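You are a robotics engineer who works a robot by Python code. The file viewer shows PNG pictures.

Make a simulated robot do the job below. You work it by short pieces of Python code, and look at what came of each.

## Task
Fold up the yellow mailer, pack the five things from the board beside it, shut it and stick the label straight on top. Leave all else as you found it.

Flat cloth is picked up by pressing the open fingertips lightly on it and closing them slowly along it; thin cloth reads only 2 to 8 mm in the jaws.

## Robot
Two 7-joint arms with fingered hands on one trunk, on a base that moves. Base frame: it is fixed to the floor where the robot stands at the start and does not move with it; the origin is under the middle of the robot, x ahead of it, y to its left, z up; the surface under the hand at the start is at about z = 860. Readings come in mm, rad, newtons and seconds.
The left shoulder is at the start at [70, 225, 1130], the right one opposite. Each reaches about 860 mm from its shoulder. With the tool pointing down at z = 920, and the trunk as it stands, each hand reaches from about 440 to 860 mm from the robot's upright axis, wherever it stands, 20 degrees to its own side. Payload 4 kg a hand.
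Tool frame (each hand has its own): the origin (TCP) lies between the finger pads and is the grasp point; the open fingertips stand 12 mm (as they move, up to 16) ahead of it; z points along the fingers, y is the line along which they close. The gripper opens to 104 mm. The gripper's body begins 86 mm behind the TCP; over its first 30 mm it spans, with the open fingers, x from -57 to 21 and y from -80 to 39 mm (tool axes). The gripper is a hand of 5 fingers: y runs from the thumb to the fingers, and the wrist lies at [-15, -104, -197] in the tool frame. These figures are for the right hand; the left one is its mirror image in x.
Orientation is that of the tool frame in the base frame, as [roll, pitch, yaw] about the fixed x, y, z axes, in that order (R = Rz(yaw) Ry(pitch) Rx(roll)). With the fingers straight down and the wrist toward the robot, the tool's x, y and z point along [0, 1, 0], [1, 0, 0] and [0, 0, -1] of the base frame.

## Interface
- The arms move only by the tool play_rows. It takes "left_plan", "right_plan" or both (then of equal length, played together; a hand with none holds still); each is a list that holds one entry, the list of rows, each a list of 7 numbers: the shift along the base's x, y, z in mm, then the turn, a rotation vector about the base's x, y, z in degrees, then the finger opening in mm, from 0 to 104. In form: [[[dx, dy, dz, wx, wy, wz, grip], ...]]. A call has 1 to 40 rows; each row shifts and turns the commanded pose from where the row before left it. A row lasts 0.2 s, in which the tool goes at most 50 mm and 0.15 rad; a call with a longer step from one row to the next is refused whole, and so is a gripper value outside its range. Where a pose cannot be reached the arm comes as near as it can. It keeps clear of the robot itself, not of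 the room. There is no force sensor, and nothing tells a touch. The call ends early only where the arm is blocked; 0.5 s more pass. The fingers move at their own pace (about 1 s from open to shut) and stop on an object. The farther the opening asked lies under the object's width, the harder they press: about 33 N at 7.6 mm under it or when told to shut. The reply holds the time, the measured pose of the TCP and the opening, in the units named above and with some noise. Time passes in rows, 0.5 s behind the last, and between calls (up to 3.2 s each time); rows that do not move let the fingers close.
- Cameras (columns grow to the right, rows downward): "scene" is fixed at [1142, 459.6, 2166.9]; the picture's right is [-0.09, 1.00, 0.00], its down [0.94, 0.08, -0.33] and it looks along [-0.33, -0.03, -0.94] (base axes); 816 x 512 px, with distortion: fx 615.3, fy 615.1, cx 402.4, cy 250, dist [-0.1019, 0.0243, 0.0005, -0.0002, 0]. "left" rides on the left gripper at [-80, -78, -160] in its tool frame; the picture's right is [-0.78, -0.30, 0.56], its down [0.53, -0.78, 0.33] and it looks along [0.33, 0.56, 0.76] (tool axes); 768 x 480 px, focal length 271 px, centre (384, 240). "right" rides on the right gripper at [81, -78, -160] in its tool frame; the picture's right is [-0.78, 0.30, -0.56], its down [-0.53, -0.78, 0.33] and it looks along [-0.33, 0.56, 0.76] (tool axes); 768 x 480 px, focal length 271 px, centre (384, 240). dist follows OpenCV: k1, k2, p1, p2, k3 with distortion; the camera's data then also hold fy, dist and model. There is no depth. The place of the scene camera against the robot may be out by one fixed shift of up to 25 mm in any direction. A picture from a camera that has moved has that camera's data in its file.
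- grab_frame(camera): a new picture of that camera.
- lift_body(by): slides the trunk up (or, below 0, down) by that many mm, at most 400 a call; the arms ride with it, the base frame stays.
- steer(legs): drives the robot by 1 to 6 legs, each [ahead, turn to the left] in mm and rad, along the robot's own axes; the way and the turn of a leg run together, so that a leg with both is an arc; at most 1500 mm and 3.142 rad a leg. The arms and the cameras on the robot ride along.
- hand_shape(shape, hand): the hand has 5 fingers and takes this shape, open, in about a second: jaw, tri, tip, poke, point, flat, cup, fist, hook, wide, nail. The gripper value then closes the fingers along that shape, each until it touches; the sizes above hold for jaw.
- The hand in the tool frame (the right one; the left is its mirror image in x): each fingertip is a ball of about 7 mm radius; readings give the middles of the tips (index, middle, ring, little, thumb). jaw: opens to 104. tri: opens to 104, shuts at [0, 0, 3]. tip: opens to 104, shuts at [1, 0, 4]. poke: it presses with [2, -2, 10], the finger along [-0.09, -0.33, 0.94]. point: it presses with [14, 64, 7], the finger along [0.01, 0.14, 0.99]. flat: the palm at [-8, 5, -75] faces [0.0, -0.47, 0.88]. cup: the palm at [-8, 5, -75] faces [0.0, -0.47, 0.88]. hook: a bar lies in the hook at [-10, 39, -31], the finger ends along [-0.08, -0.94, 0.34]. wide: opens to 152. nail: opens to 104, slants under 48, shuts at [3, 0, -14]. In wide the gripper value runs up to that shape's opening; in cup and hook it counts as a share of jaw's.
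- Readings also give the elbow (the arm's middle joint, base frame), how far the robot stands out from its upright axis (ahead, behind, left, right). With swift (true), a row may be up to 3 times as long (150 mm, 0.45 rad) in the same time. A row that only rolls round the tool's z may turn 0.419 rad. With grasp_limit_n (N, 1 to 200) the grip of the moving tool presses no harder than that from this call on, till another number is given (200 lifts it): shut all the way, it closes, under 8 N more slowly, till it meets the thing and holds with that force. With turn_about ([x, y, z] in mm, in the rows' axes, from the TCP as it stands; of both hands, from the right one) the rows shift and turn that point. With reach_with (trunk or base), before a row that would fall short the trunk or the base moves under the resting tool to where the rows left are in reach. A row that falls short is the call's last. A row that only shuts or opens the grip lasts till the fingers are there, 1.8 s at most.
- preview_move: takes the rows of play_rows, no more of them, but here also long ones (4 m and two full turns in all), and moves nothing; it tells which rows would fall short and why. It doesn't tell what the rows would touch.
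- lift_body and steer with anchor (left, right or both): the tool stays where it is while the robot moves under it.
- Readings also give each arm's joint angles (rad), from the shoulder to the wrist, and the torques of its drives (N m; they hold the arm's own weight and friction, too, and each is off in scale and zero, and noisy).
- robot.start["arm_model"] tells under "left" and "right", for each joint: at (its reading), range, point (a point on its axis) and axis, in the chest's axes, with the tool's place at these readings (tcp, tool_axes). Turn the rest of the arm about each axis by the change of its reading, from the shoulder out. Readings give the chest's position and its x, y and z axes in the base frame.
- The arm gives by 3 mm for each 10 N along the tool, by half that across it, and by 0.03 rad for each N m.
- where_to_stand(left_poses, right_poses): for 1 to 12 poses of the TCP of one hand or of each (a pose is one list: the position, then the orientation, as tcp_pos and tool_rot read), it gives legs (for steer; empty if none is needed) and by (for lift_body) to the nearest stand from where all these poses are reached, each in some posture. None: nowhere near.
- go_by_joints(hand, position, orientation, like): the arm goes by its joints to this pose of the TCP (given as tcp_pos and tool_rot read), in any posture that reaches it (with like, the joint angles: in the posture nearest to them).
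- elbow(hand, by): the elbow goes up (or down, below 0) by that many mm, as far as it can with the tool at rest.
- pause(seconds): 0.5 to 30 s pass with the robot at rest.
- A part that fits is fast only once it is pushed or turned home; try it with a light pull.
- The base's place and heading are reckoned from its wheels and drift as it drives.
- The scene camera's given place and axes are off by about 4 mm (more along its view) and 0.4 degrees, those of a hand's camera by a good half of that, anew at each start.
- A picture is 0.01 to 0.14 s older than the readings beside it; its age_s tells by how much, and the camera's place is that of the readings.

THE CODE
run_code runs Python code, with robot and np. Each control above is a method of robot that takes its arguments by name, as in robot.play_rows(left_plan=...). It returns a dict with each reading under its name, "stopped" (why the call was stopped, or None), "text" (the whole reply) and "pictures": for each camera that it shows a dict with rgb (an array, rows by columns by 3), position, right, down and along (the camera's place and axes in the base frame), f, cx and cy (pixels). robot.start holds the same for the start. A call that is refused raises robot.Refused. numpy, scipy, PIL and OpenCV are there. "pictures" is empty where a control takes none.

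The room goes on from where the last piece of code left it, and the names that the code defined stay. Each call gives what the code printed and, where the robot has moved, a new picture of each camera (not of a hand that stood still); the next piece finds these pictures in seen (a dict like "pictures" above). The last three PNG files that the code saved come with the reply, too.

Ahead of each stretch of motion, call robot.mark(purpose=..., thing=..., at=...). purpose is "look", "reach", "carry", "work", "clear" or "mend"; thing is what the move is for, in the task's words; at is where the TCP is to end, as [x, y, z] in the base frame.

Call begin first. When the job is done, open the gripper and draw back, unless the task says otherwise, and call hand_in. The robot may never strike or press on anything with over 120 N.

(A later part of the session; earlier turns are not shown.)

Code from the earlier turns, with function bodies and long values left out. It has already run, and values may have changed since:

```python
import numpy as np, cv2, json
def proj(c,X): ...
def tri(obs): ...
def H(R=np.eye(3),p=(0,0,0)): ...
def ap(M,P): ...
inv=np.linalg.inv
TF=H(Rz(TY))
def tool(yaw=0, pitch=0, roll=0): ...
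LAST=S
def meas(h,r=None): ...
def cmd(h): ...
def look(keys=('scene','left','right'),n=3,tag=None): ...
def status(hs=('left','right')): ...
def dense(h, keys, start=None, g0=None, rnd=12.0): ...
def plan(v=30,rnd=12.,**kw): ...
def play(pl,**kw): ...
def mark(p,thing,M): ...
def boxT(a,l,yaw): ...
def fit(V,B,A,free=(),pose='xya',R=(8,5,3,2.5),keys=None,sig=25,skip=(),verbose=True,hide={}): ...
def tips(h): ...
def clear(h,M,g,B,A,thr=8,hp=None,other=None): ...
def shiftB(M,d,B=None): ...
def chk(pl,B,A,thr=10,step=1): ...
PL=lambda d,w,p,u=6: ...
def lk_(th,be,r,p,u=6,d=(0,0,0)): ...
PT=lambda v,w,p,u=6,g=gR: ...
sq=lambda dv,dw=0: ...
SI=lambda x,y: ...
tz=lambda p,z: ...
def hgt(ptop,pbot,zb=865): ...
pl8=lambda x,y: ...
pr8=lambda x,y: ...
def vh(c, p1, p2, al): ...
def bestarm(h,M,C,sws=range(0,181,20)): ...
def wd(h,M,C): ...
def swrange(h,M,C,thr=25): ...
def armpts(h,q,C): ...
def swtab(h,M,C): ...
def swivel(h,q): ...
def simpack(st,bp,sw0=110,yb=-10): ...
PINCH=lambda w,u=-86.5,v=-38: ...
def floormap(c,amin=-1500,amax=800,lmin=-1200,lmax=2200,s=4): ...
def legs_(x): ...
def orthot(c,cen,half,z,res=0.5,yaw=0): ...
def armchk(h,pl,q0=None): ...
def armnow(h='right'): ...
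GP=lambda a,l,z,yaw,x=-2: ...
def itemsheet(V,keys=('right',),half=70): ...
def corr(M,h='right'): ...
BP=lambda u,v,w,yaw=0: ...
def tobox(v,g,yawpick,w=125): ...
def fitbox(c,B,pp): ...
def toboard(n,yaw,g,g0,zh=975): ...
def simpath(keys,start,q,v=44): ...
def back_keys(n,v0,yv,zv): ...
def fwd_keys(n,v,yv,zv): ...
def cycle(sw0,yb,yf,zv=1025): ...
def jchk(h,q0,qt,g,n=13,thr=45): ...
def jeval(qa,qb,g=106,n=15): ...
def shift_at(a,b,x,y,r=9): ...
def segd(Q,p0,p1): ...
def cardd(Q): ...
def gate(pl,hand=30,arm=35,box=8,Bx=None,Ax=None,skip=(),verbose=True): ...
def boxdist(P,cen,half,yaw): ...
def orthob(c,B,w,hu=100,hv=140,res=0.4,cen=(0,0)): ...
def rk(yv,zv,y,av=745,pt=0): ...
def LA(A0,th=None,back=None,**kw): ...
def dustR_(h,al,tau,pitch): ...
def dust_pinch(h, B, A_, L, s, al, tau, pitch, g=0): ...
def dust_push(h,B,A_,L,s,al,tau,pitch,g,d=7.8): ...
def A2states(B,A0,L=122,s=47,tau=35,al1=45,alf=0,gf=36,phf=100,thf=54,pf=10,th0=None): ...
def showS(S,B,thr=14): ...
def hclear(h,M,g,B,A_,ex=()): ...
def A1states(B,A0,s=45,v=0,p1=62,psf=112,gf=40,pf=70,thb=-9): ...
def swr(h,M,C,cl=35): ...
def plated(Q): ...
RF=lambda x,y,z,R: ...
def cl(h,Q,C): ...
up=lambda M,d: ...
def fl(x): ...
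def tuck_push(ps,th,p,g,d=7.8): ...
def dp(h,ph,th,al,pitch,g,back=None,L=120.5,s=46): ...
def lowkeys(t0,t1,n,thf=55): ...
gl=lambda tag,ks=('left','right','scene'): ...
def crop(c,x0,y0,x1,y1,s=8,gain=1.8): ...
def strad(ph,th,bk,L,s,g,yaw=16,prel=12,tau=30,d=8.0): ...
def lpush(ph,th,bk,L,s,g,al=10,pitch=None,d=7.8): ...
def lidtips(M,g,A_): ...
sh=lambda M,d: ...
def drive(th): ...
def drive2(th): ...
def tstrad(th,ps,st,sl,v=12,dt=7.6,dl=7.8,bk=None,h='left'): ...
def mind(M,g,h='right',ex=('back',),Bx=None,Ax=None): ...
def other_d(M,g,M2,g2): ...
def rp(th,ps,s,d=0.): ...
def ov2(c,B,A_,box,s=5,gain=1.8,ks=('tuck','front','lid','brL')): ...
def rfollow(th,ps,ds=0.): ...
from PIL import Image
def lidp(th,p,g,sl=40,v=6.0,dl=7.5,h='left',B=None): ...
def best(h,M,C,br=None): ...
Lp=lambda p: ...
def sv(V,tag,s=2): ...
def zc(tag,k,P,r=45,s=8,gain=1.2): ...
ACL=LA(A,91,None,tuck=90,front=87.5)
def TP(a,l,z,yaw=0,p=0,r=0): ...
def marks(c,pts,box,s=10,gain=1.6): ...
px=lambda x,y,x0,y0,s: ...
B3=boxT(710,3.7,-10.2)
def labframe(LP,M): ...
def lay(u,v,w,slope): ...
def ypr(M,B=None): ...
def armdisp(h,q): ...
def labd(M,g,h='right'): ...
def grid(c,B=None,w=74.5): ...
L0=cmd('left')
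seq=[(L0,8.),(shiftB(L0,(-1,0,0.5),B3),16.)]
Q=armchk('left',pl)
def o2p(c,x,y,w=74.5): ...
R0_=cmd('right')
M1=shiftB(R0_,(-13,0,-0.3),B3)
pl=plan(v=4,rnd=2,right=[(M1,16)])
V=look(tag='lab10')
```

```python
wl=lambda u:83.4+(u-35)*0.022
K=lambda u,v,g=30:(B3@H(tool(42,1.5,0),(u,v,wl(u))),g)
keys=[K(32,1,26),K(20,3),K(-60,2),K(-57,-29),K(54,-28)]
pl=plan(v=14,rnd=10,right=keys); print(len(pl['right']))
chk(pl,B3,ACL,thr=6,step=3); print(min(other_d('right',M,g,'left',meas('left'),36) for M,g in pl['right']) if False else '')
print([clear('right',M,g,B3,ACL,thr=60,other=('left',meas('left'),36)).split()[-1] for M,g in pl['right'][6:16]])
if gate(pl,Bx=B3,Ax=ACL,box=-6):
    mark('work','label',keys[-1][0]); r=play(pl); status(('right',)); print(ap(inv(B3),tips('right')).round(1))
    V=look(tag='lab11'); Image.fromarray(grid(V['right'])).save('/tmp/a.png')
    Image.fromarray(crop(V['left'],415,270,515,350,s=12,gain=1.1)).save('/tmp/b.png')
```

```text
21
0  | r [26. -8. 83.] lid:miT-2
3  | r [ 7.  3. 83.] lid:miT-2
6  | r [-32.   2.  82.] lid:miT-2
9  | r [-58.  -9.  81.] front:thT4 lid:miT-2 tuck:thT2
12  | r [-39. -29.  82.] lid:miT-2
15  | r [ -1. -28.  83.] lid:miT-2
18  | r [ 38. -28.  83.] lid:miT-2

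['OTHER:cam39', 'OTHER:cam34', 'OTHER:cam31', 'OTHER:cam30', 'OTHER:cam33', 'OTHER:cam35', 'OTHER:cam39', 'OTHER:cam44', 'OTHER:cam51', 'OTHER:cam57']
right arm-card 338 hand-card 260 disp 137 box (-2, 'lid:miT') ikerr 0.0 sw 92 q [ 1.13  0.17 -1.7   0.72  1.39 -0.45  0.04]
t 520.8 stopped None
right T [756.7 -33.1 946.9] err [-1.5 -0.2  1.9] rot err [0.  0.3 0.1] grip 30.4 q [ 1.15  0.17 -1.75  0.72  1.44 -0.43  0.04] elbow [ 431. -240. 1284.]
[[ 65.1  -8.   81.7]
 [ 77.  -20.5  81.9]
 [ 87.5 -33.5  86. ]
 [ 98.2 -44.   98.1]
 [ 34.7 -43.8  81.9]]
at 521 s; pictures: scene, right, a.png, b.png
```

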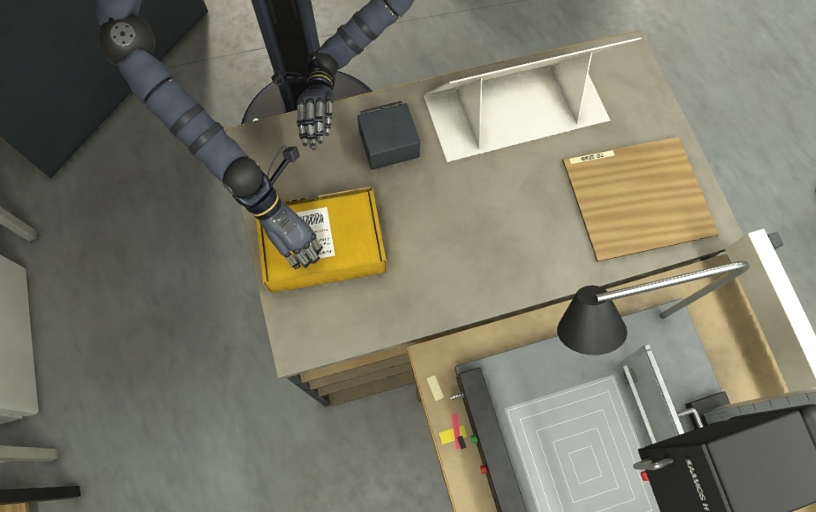

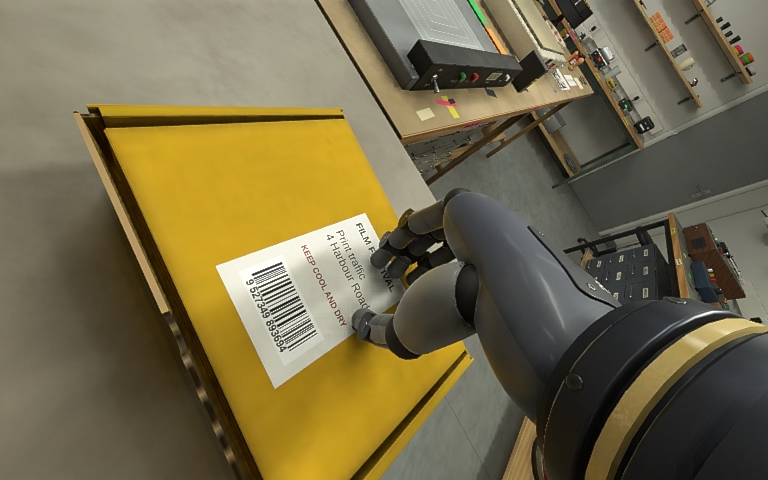

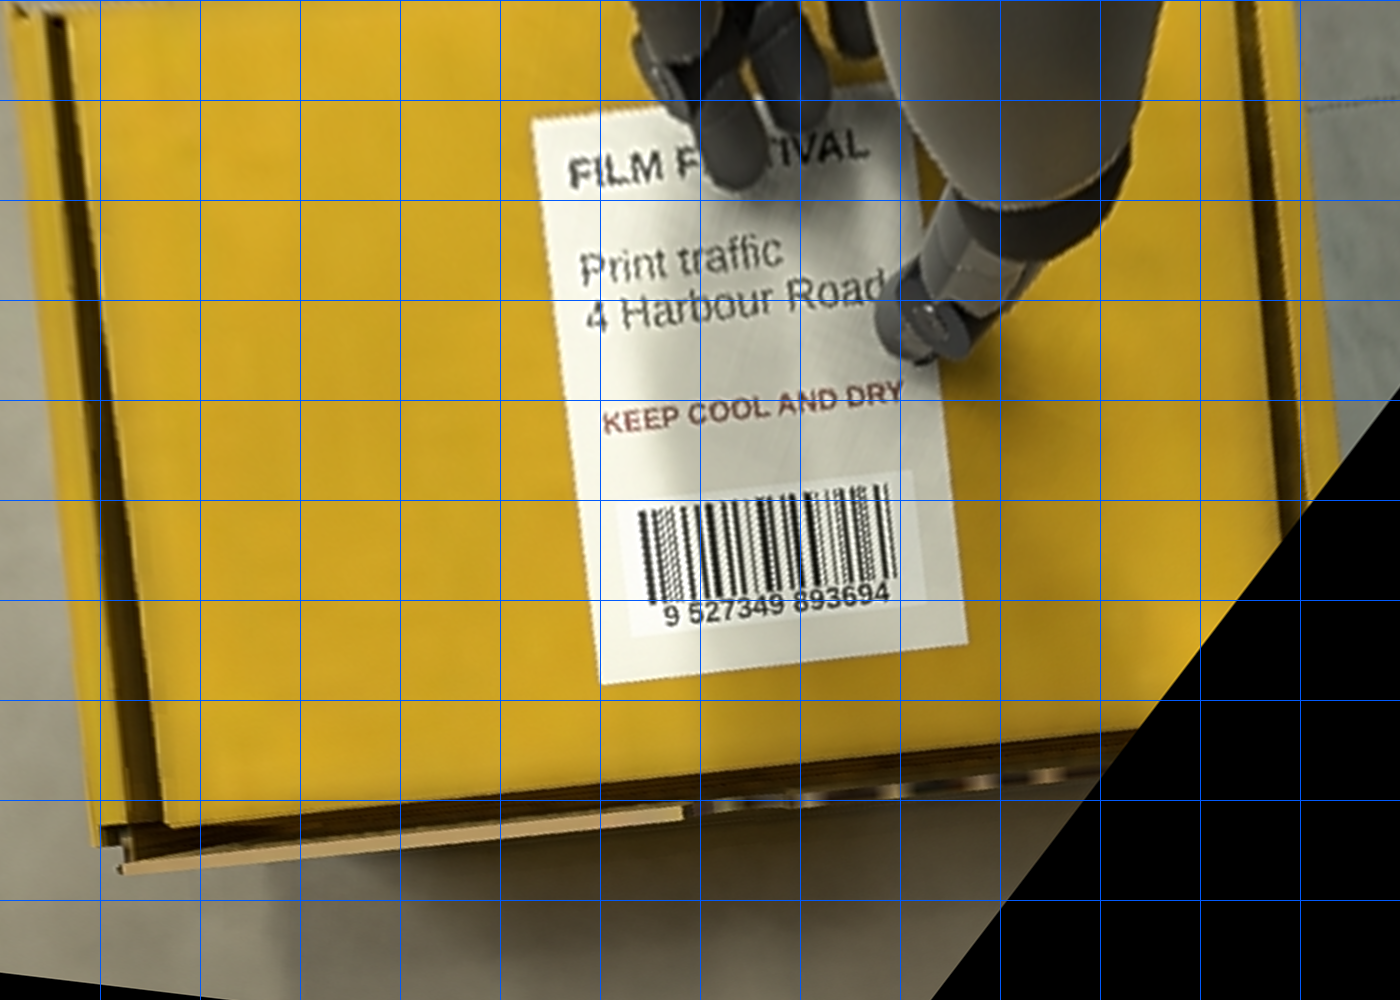

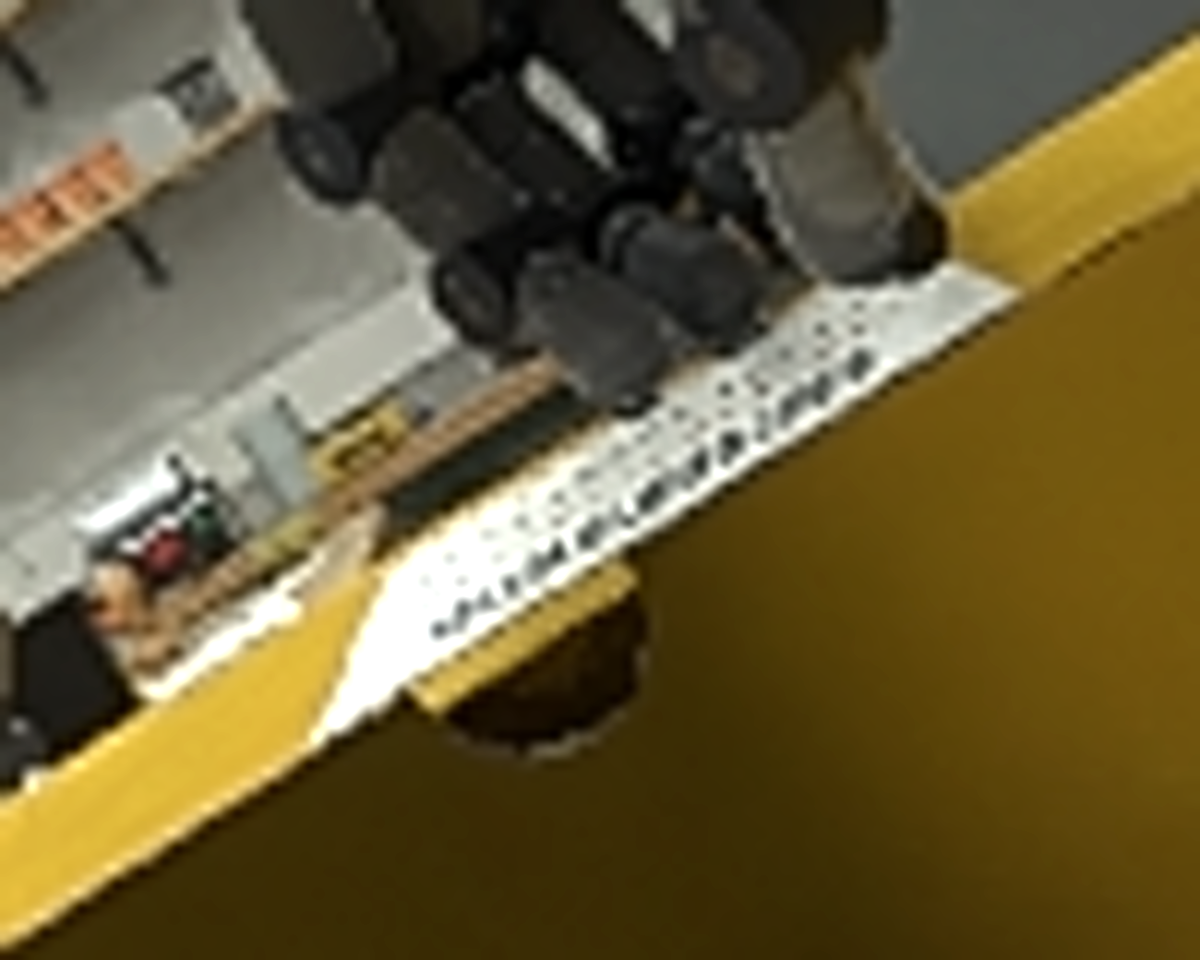

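```python
B4,_=fit(V,boxT(742,0,-4.8),ACL)
R0_=cmd('right'); L0=cmd('left')
kr=[(up(R0_,22),30),(TP(700,-75,1020,28,4),55),(TP(590,-150,1060,18,6),80)]
kl=[(H(p=TF[:3,:3]@np.array([-70,15,45.]))@L0,80)]
pl=plan(v=26,rnd=15,right=kr,left=kl); print(len(pl['right']))
chk(pl,B4,ACL,thr=35)
if gate(pl,Bx=B4,Ax=ACL,box=-4):
    mark('clear','label',kr[-1][0]); r=play(pl); status()
    V=look(tag='end0'); sv(V,'e')
```

```text
box [744.6   0.1 861.2] rpy [ 0.   0.  -4.4] {} n [('scene', 314), ('left', 285), ('right', 166)] med 1.0
12
0  | r [ 15. -33.  94.] back:riT31 lid:miT9 | l [-204.   14.  126.] 
1  | r [  9. -38. 109.] lid:miT24 | l [-210.   15.  129.] 
2  | r [ -3. -49. 124.]  | l [-217.   16.  134.] 
3  | r [-18. -61. 139.]  | l [-223.   17.  138.] 
4  | r [-33. -73. 152.]  | l [-230.   18.  142.] 
5  | r [-49. -87. 162.]  | l [-237.   19.  147.] 
6  | r [ -67. -101.  170.]  | l [-244.   19.  151.] 
7  | r [ -85. -115.  177.]  | l [-250.   20.  155.] 
8  | r [-103. -129.  183.]  | l [-257.   21.  159.] 
9  | r [-120. -144.  190.]  | l [-264.   22.  164.] 
10  | r [-135. -155.  196.]  | l [-269.   23.  167.] 
11  | r [-143. -162.  199.]  | l [-272.   23.  169.] 
right arm-card 398 hand-card 315 disp 220 box (9, 'lid:miT') ikerr 0.0 sw 92 q [ 1.15  0.94 -1.63  1.98  0.5  -0.83  1.09]
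left arm-card 173 hand-card 211 disp 59 box (116, 'front:thT') ikerr 0.0 sw 39 q [ 0.23  0.48 -1.51  1.67 -1.72 -1.35  1.96]
t 524.4 stopped None
left T [ 475.2   44.5 1029.5] err [ 0.2  0.2 -0.7] rot err [ 0.2 -0.  -0.1] grip 80.0 q [ 0.22  0.48 -1.5   1.67 -1.73 -1.35  1.96] elbow [ 224.  392. 1122.]
right T [ 590.6 -150.9 1059.8] err [ 0.9 -0.6 -0.2] rot err [-0.1 -0.1  0.1] grip 78.4 q [ 1.23  0.95 -1.72  1.99  0.49 -0.81  1.14] elbow [ 319. -455. 1345.]
at 524 s; pictures: scene, right, left, e_scene.png, e_left.png, e_right.png
```

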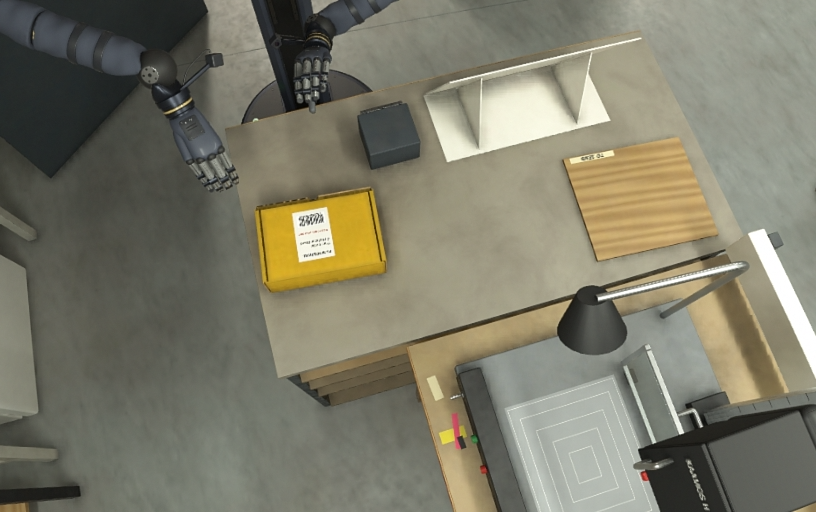

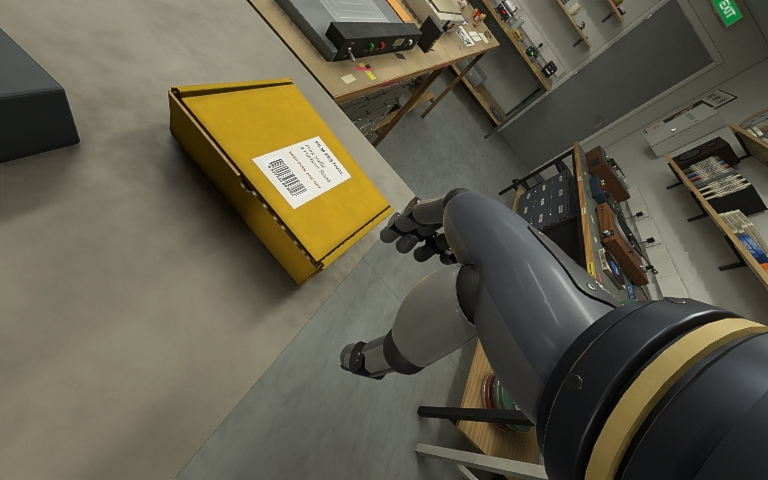

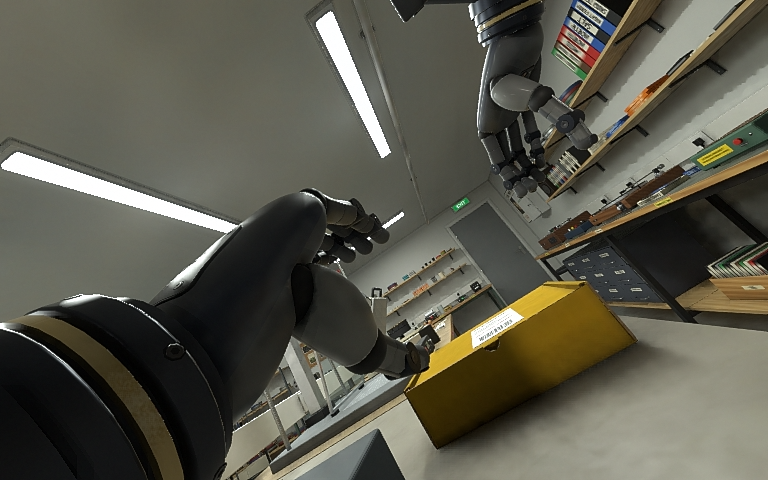

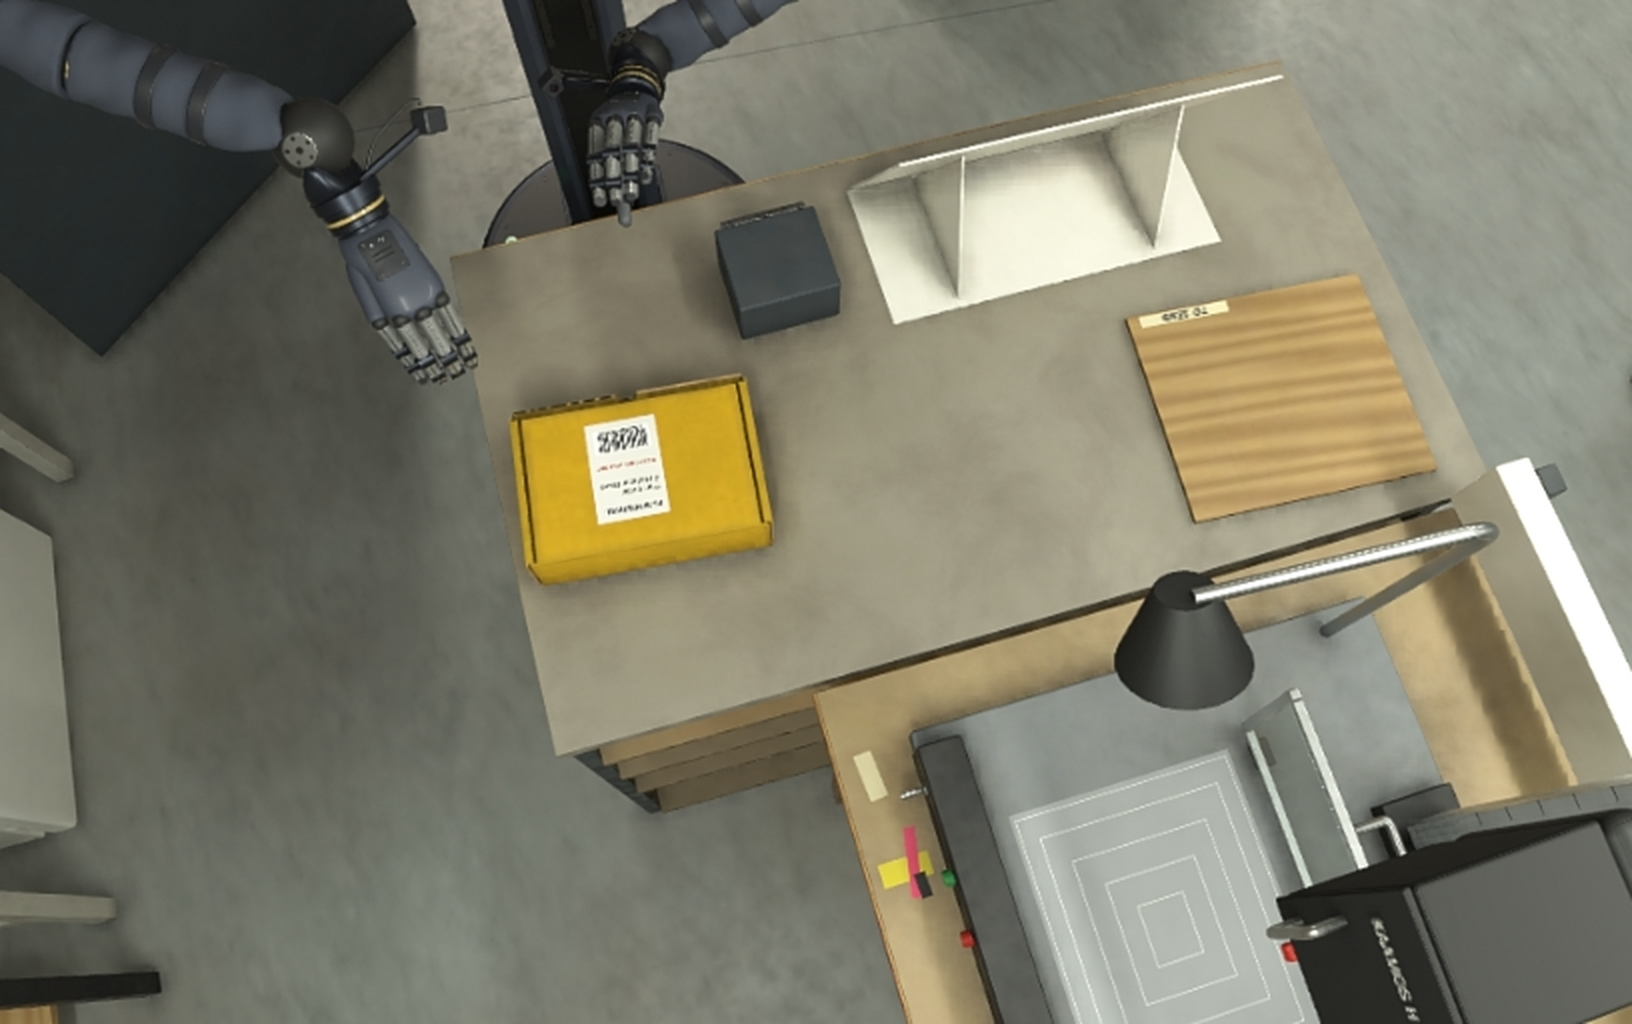

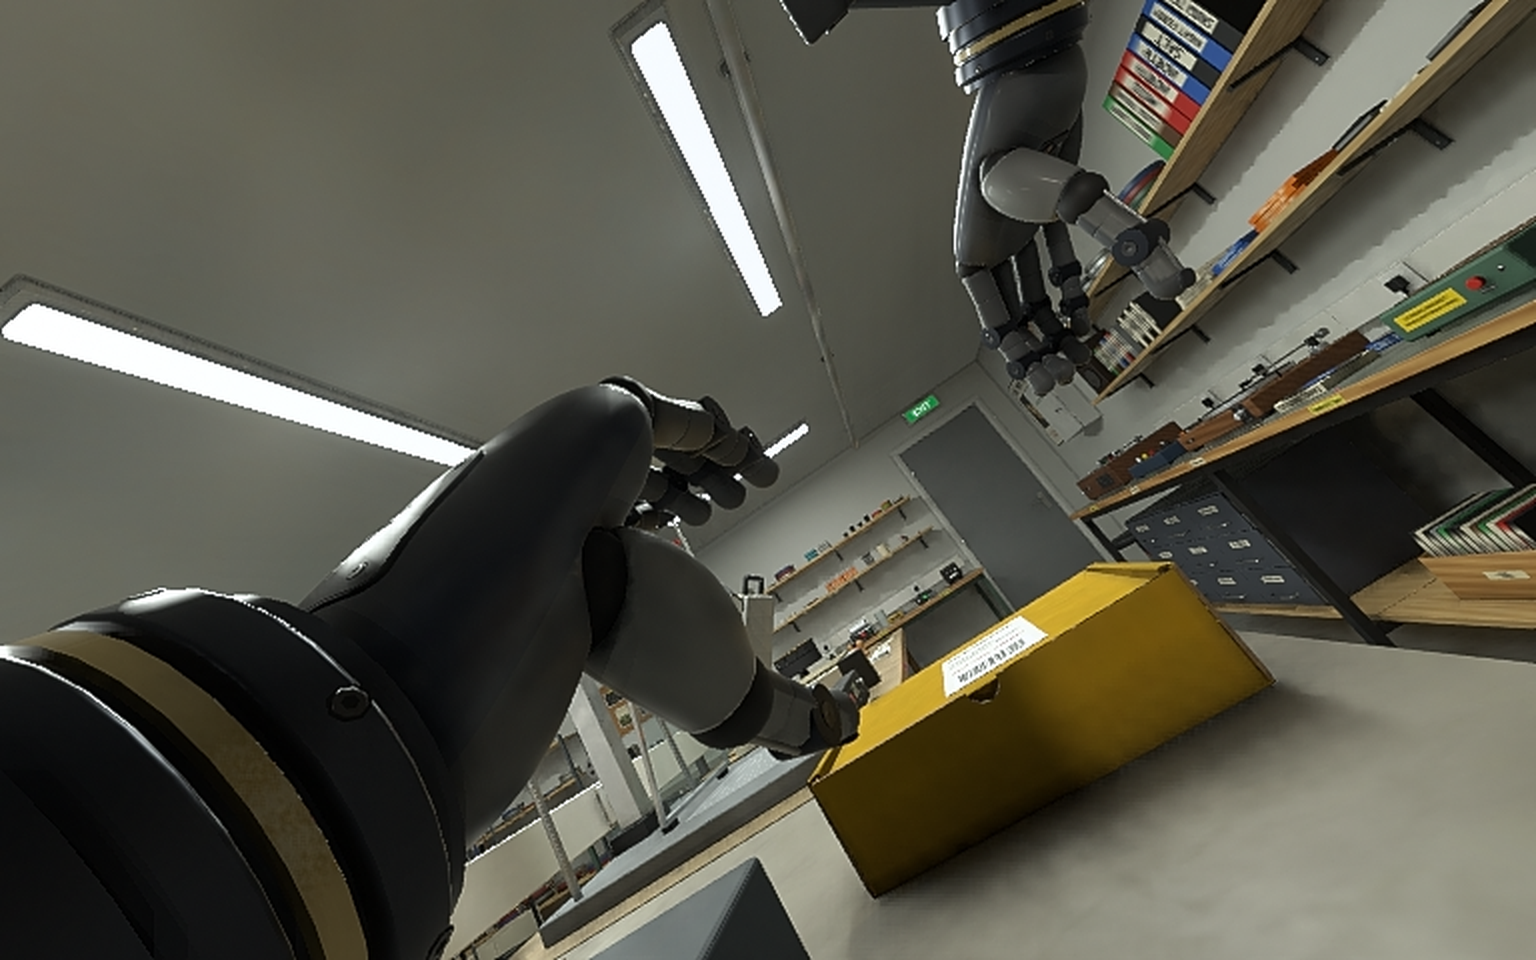

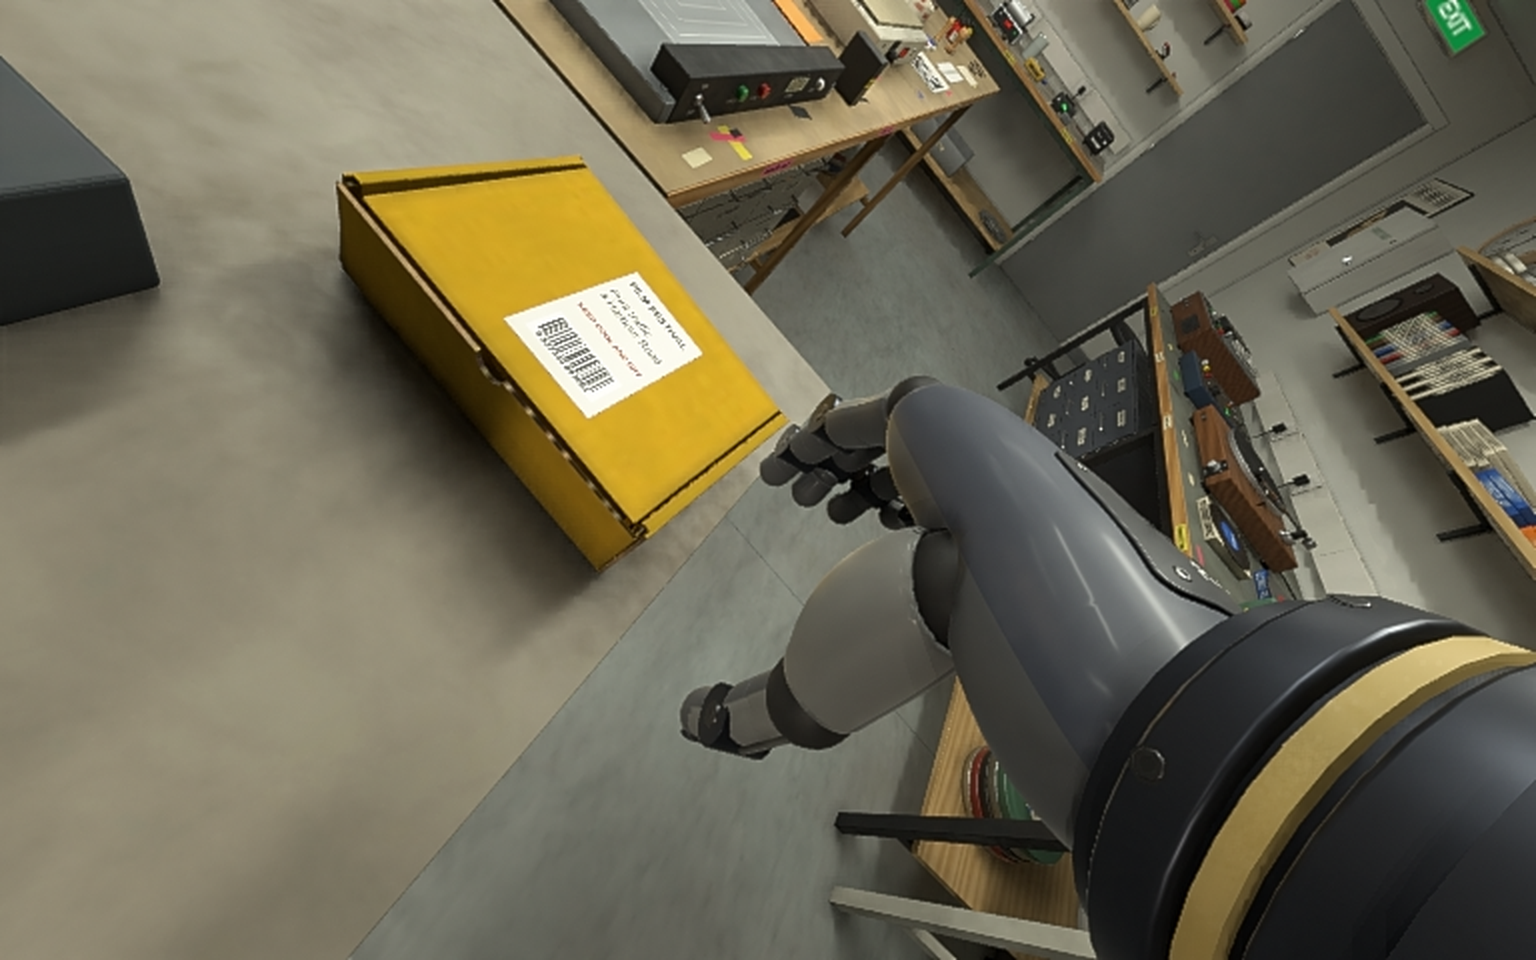

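```python
B5,_=fit(V,B4,ACL,keys=['scene'])
for k in ('scene','right'):
    Bk=B5 if k=='scene' else fit(V,B4,ACL,keys=['right'])[0]
    im=orthob(V[k],Bk,74,res=0.25); m=((im[...,2]>120)&(im[...,0]>150)&(im[...,2]>0.7*im[...,0])).astype(np.uint8)
    m[:100]=0; m[-90:]=0; m[:,:300]=0; m[:,-250:]=0
    cs,_=cv2.findContours(m,cv2.RETR_EXTERNAL,cv2.CHAIN_APPROX_NONE); (cx,cy),(w_,h_),an=cv2.minAreaRect(max(cs,key=cv2.contourArea))
    print(k,'centre u,v',round(100-cy*.25,1),round(140-cx*.25,1),'size',round(w_*.25,1),round(h_*.25,1),'angle',round((an+45)%90-45,1))
    Image.fromarray(im).save(f'/tmp/f_{k}.png')
s0=robot.start['pictures']['scene']['rgb']; s1=V['scene']['rgb']
Image.fromarray(np.vstack([cv2.resize(x[:400,180:790],None,fx=2,fy=2,interpolation=cv2.INTER_CUBIC) for x in (s0,s1)])).save('/tmp/cmp.png')
```

```text
box [744.1   0.4 861.2] rpy [ 0.   0.  -4.7] {} n [('scene', 325)] med 0.87
scene centre u,v -4.9 -14.7 size 113.0 76.1 angle -1.0
box [737.7  -0.6 861.2] rpy [ 0.   0.  -4.8] {} n [('right', 320)] med 0.75
right centre u,v -5.4 -11.8 size 117.2 76.4 angle -1.6
at 524 s; pictures: f_scene.png, f_right.png, cmp.png
```

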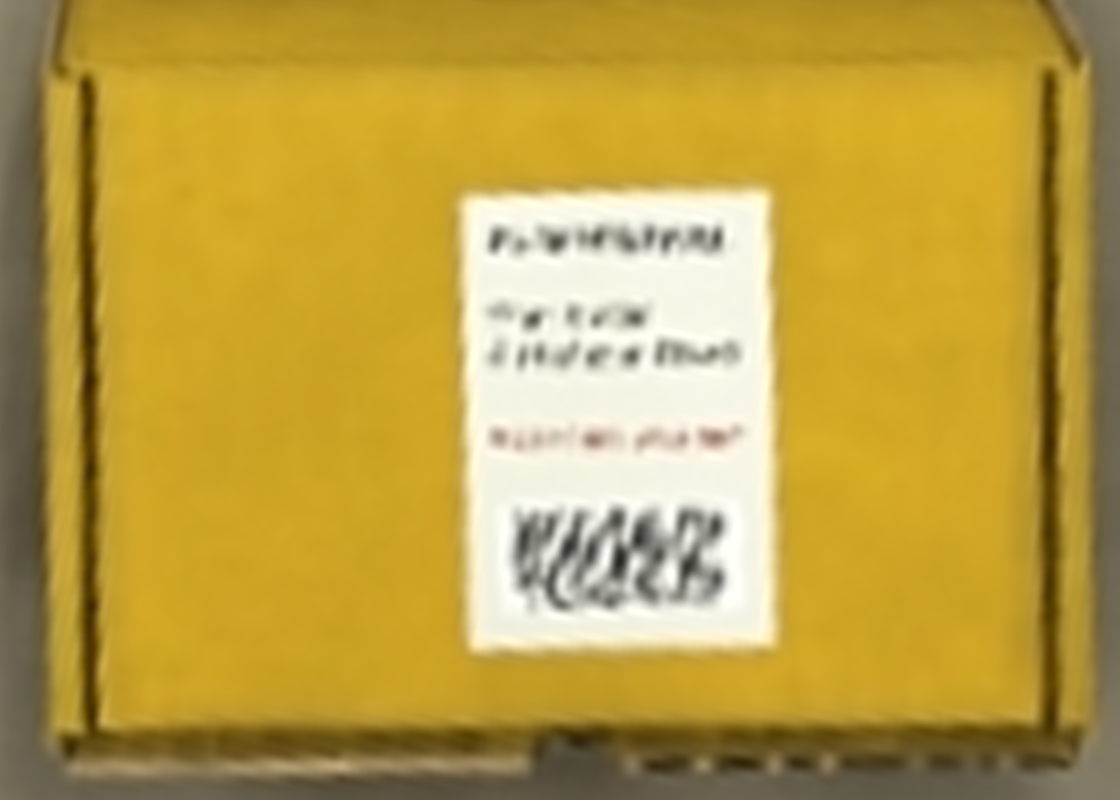

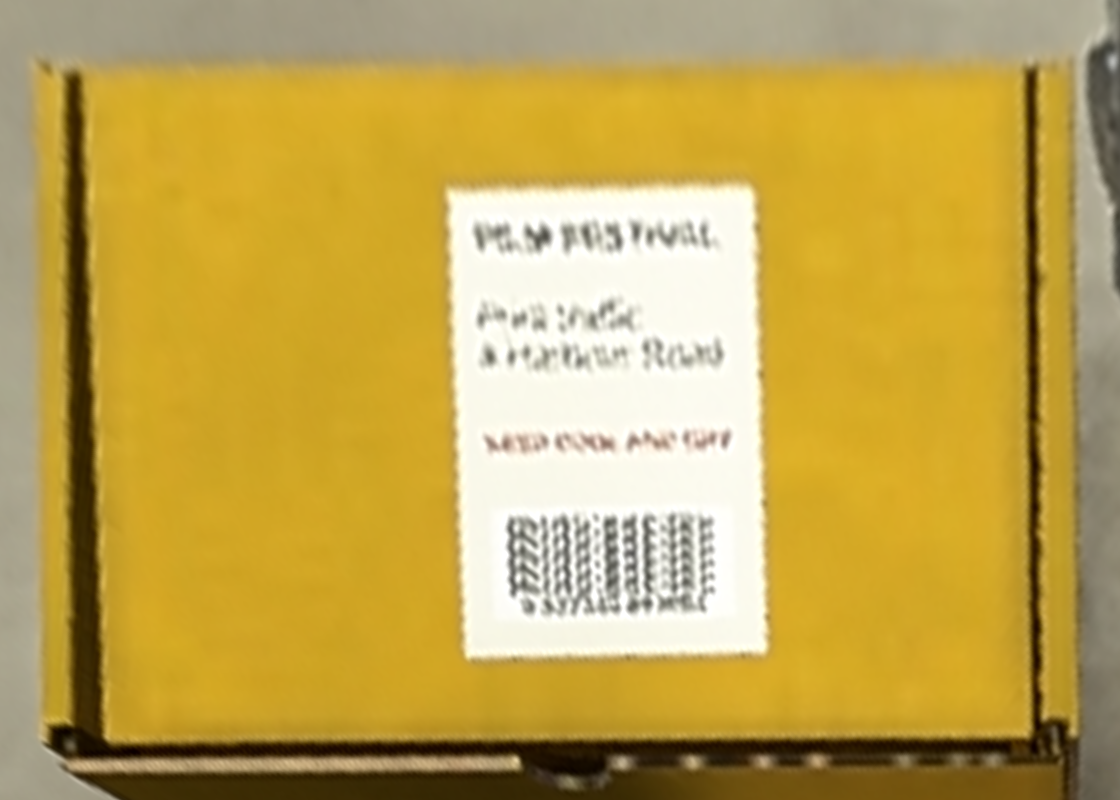

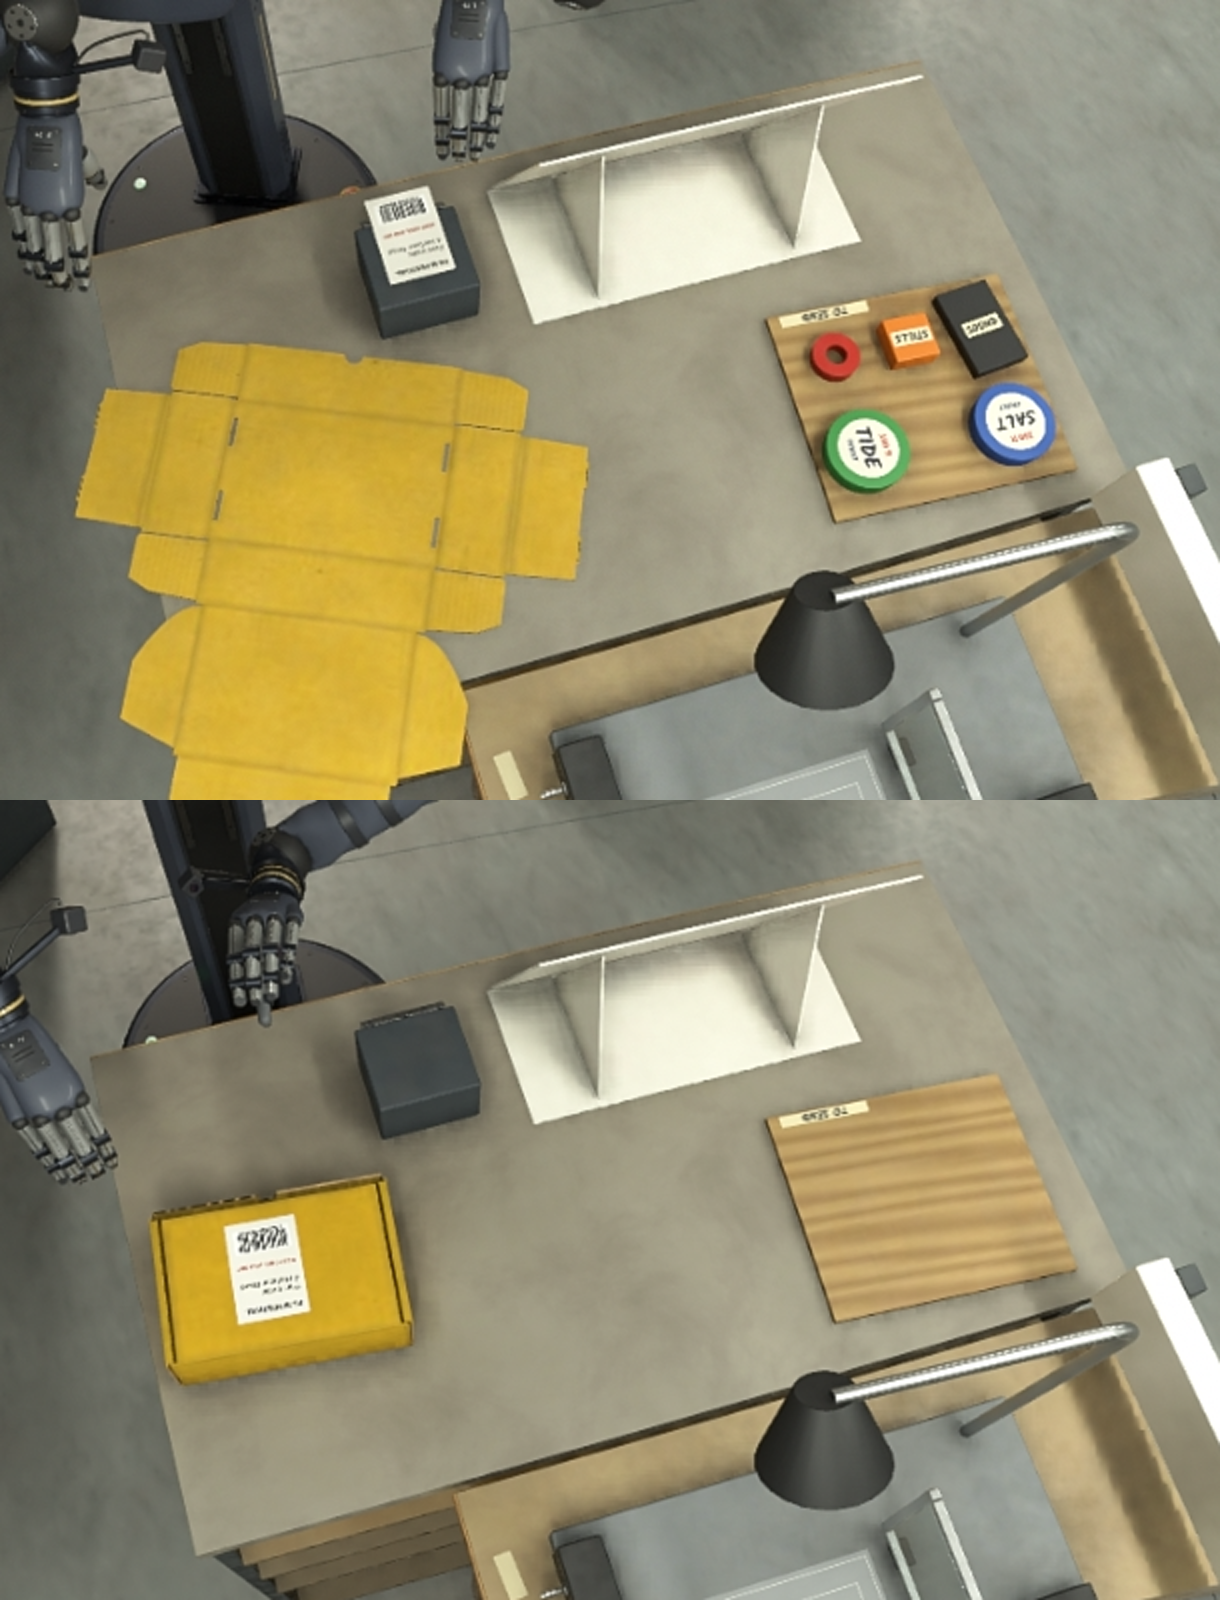

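Request:
hand_in()

```text
Handed in.
```

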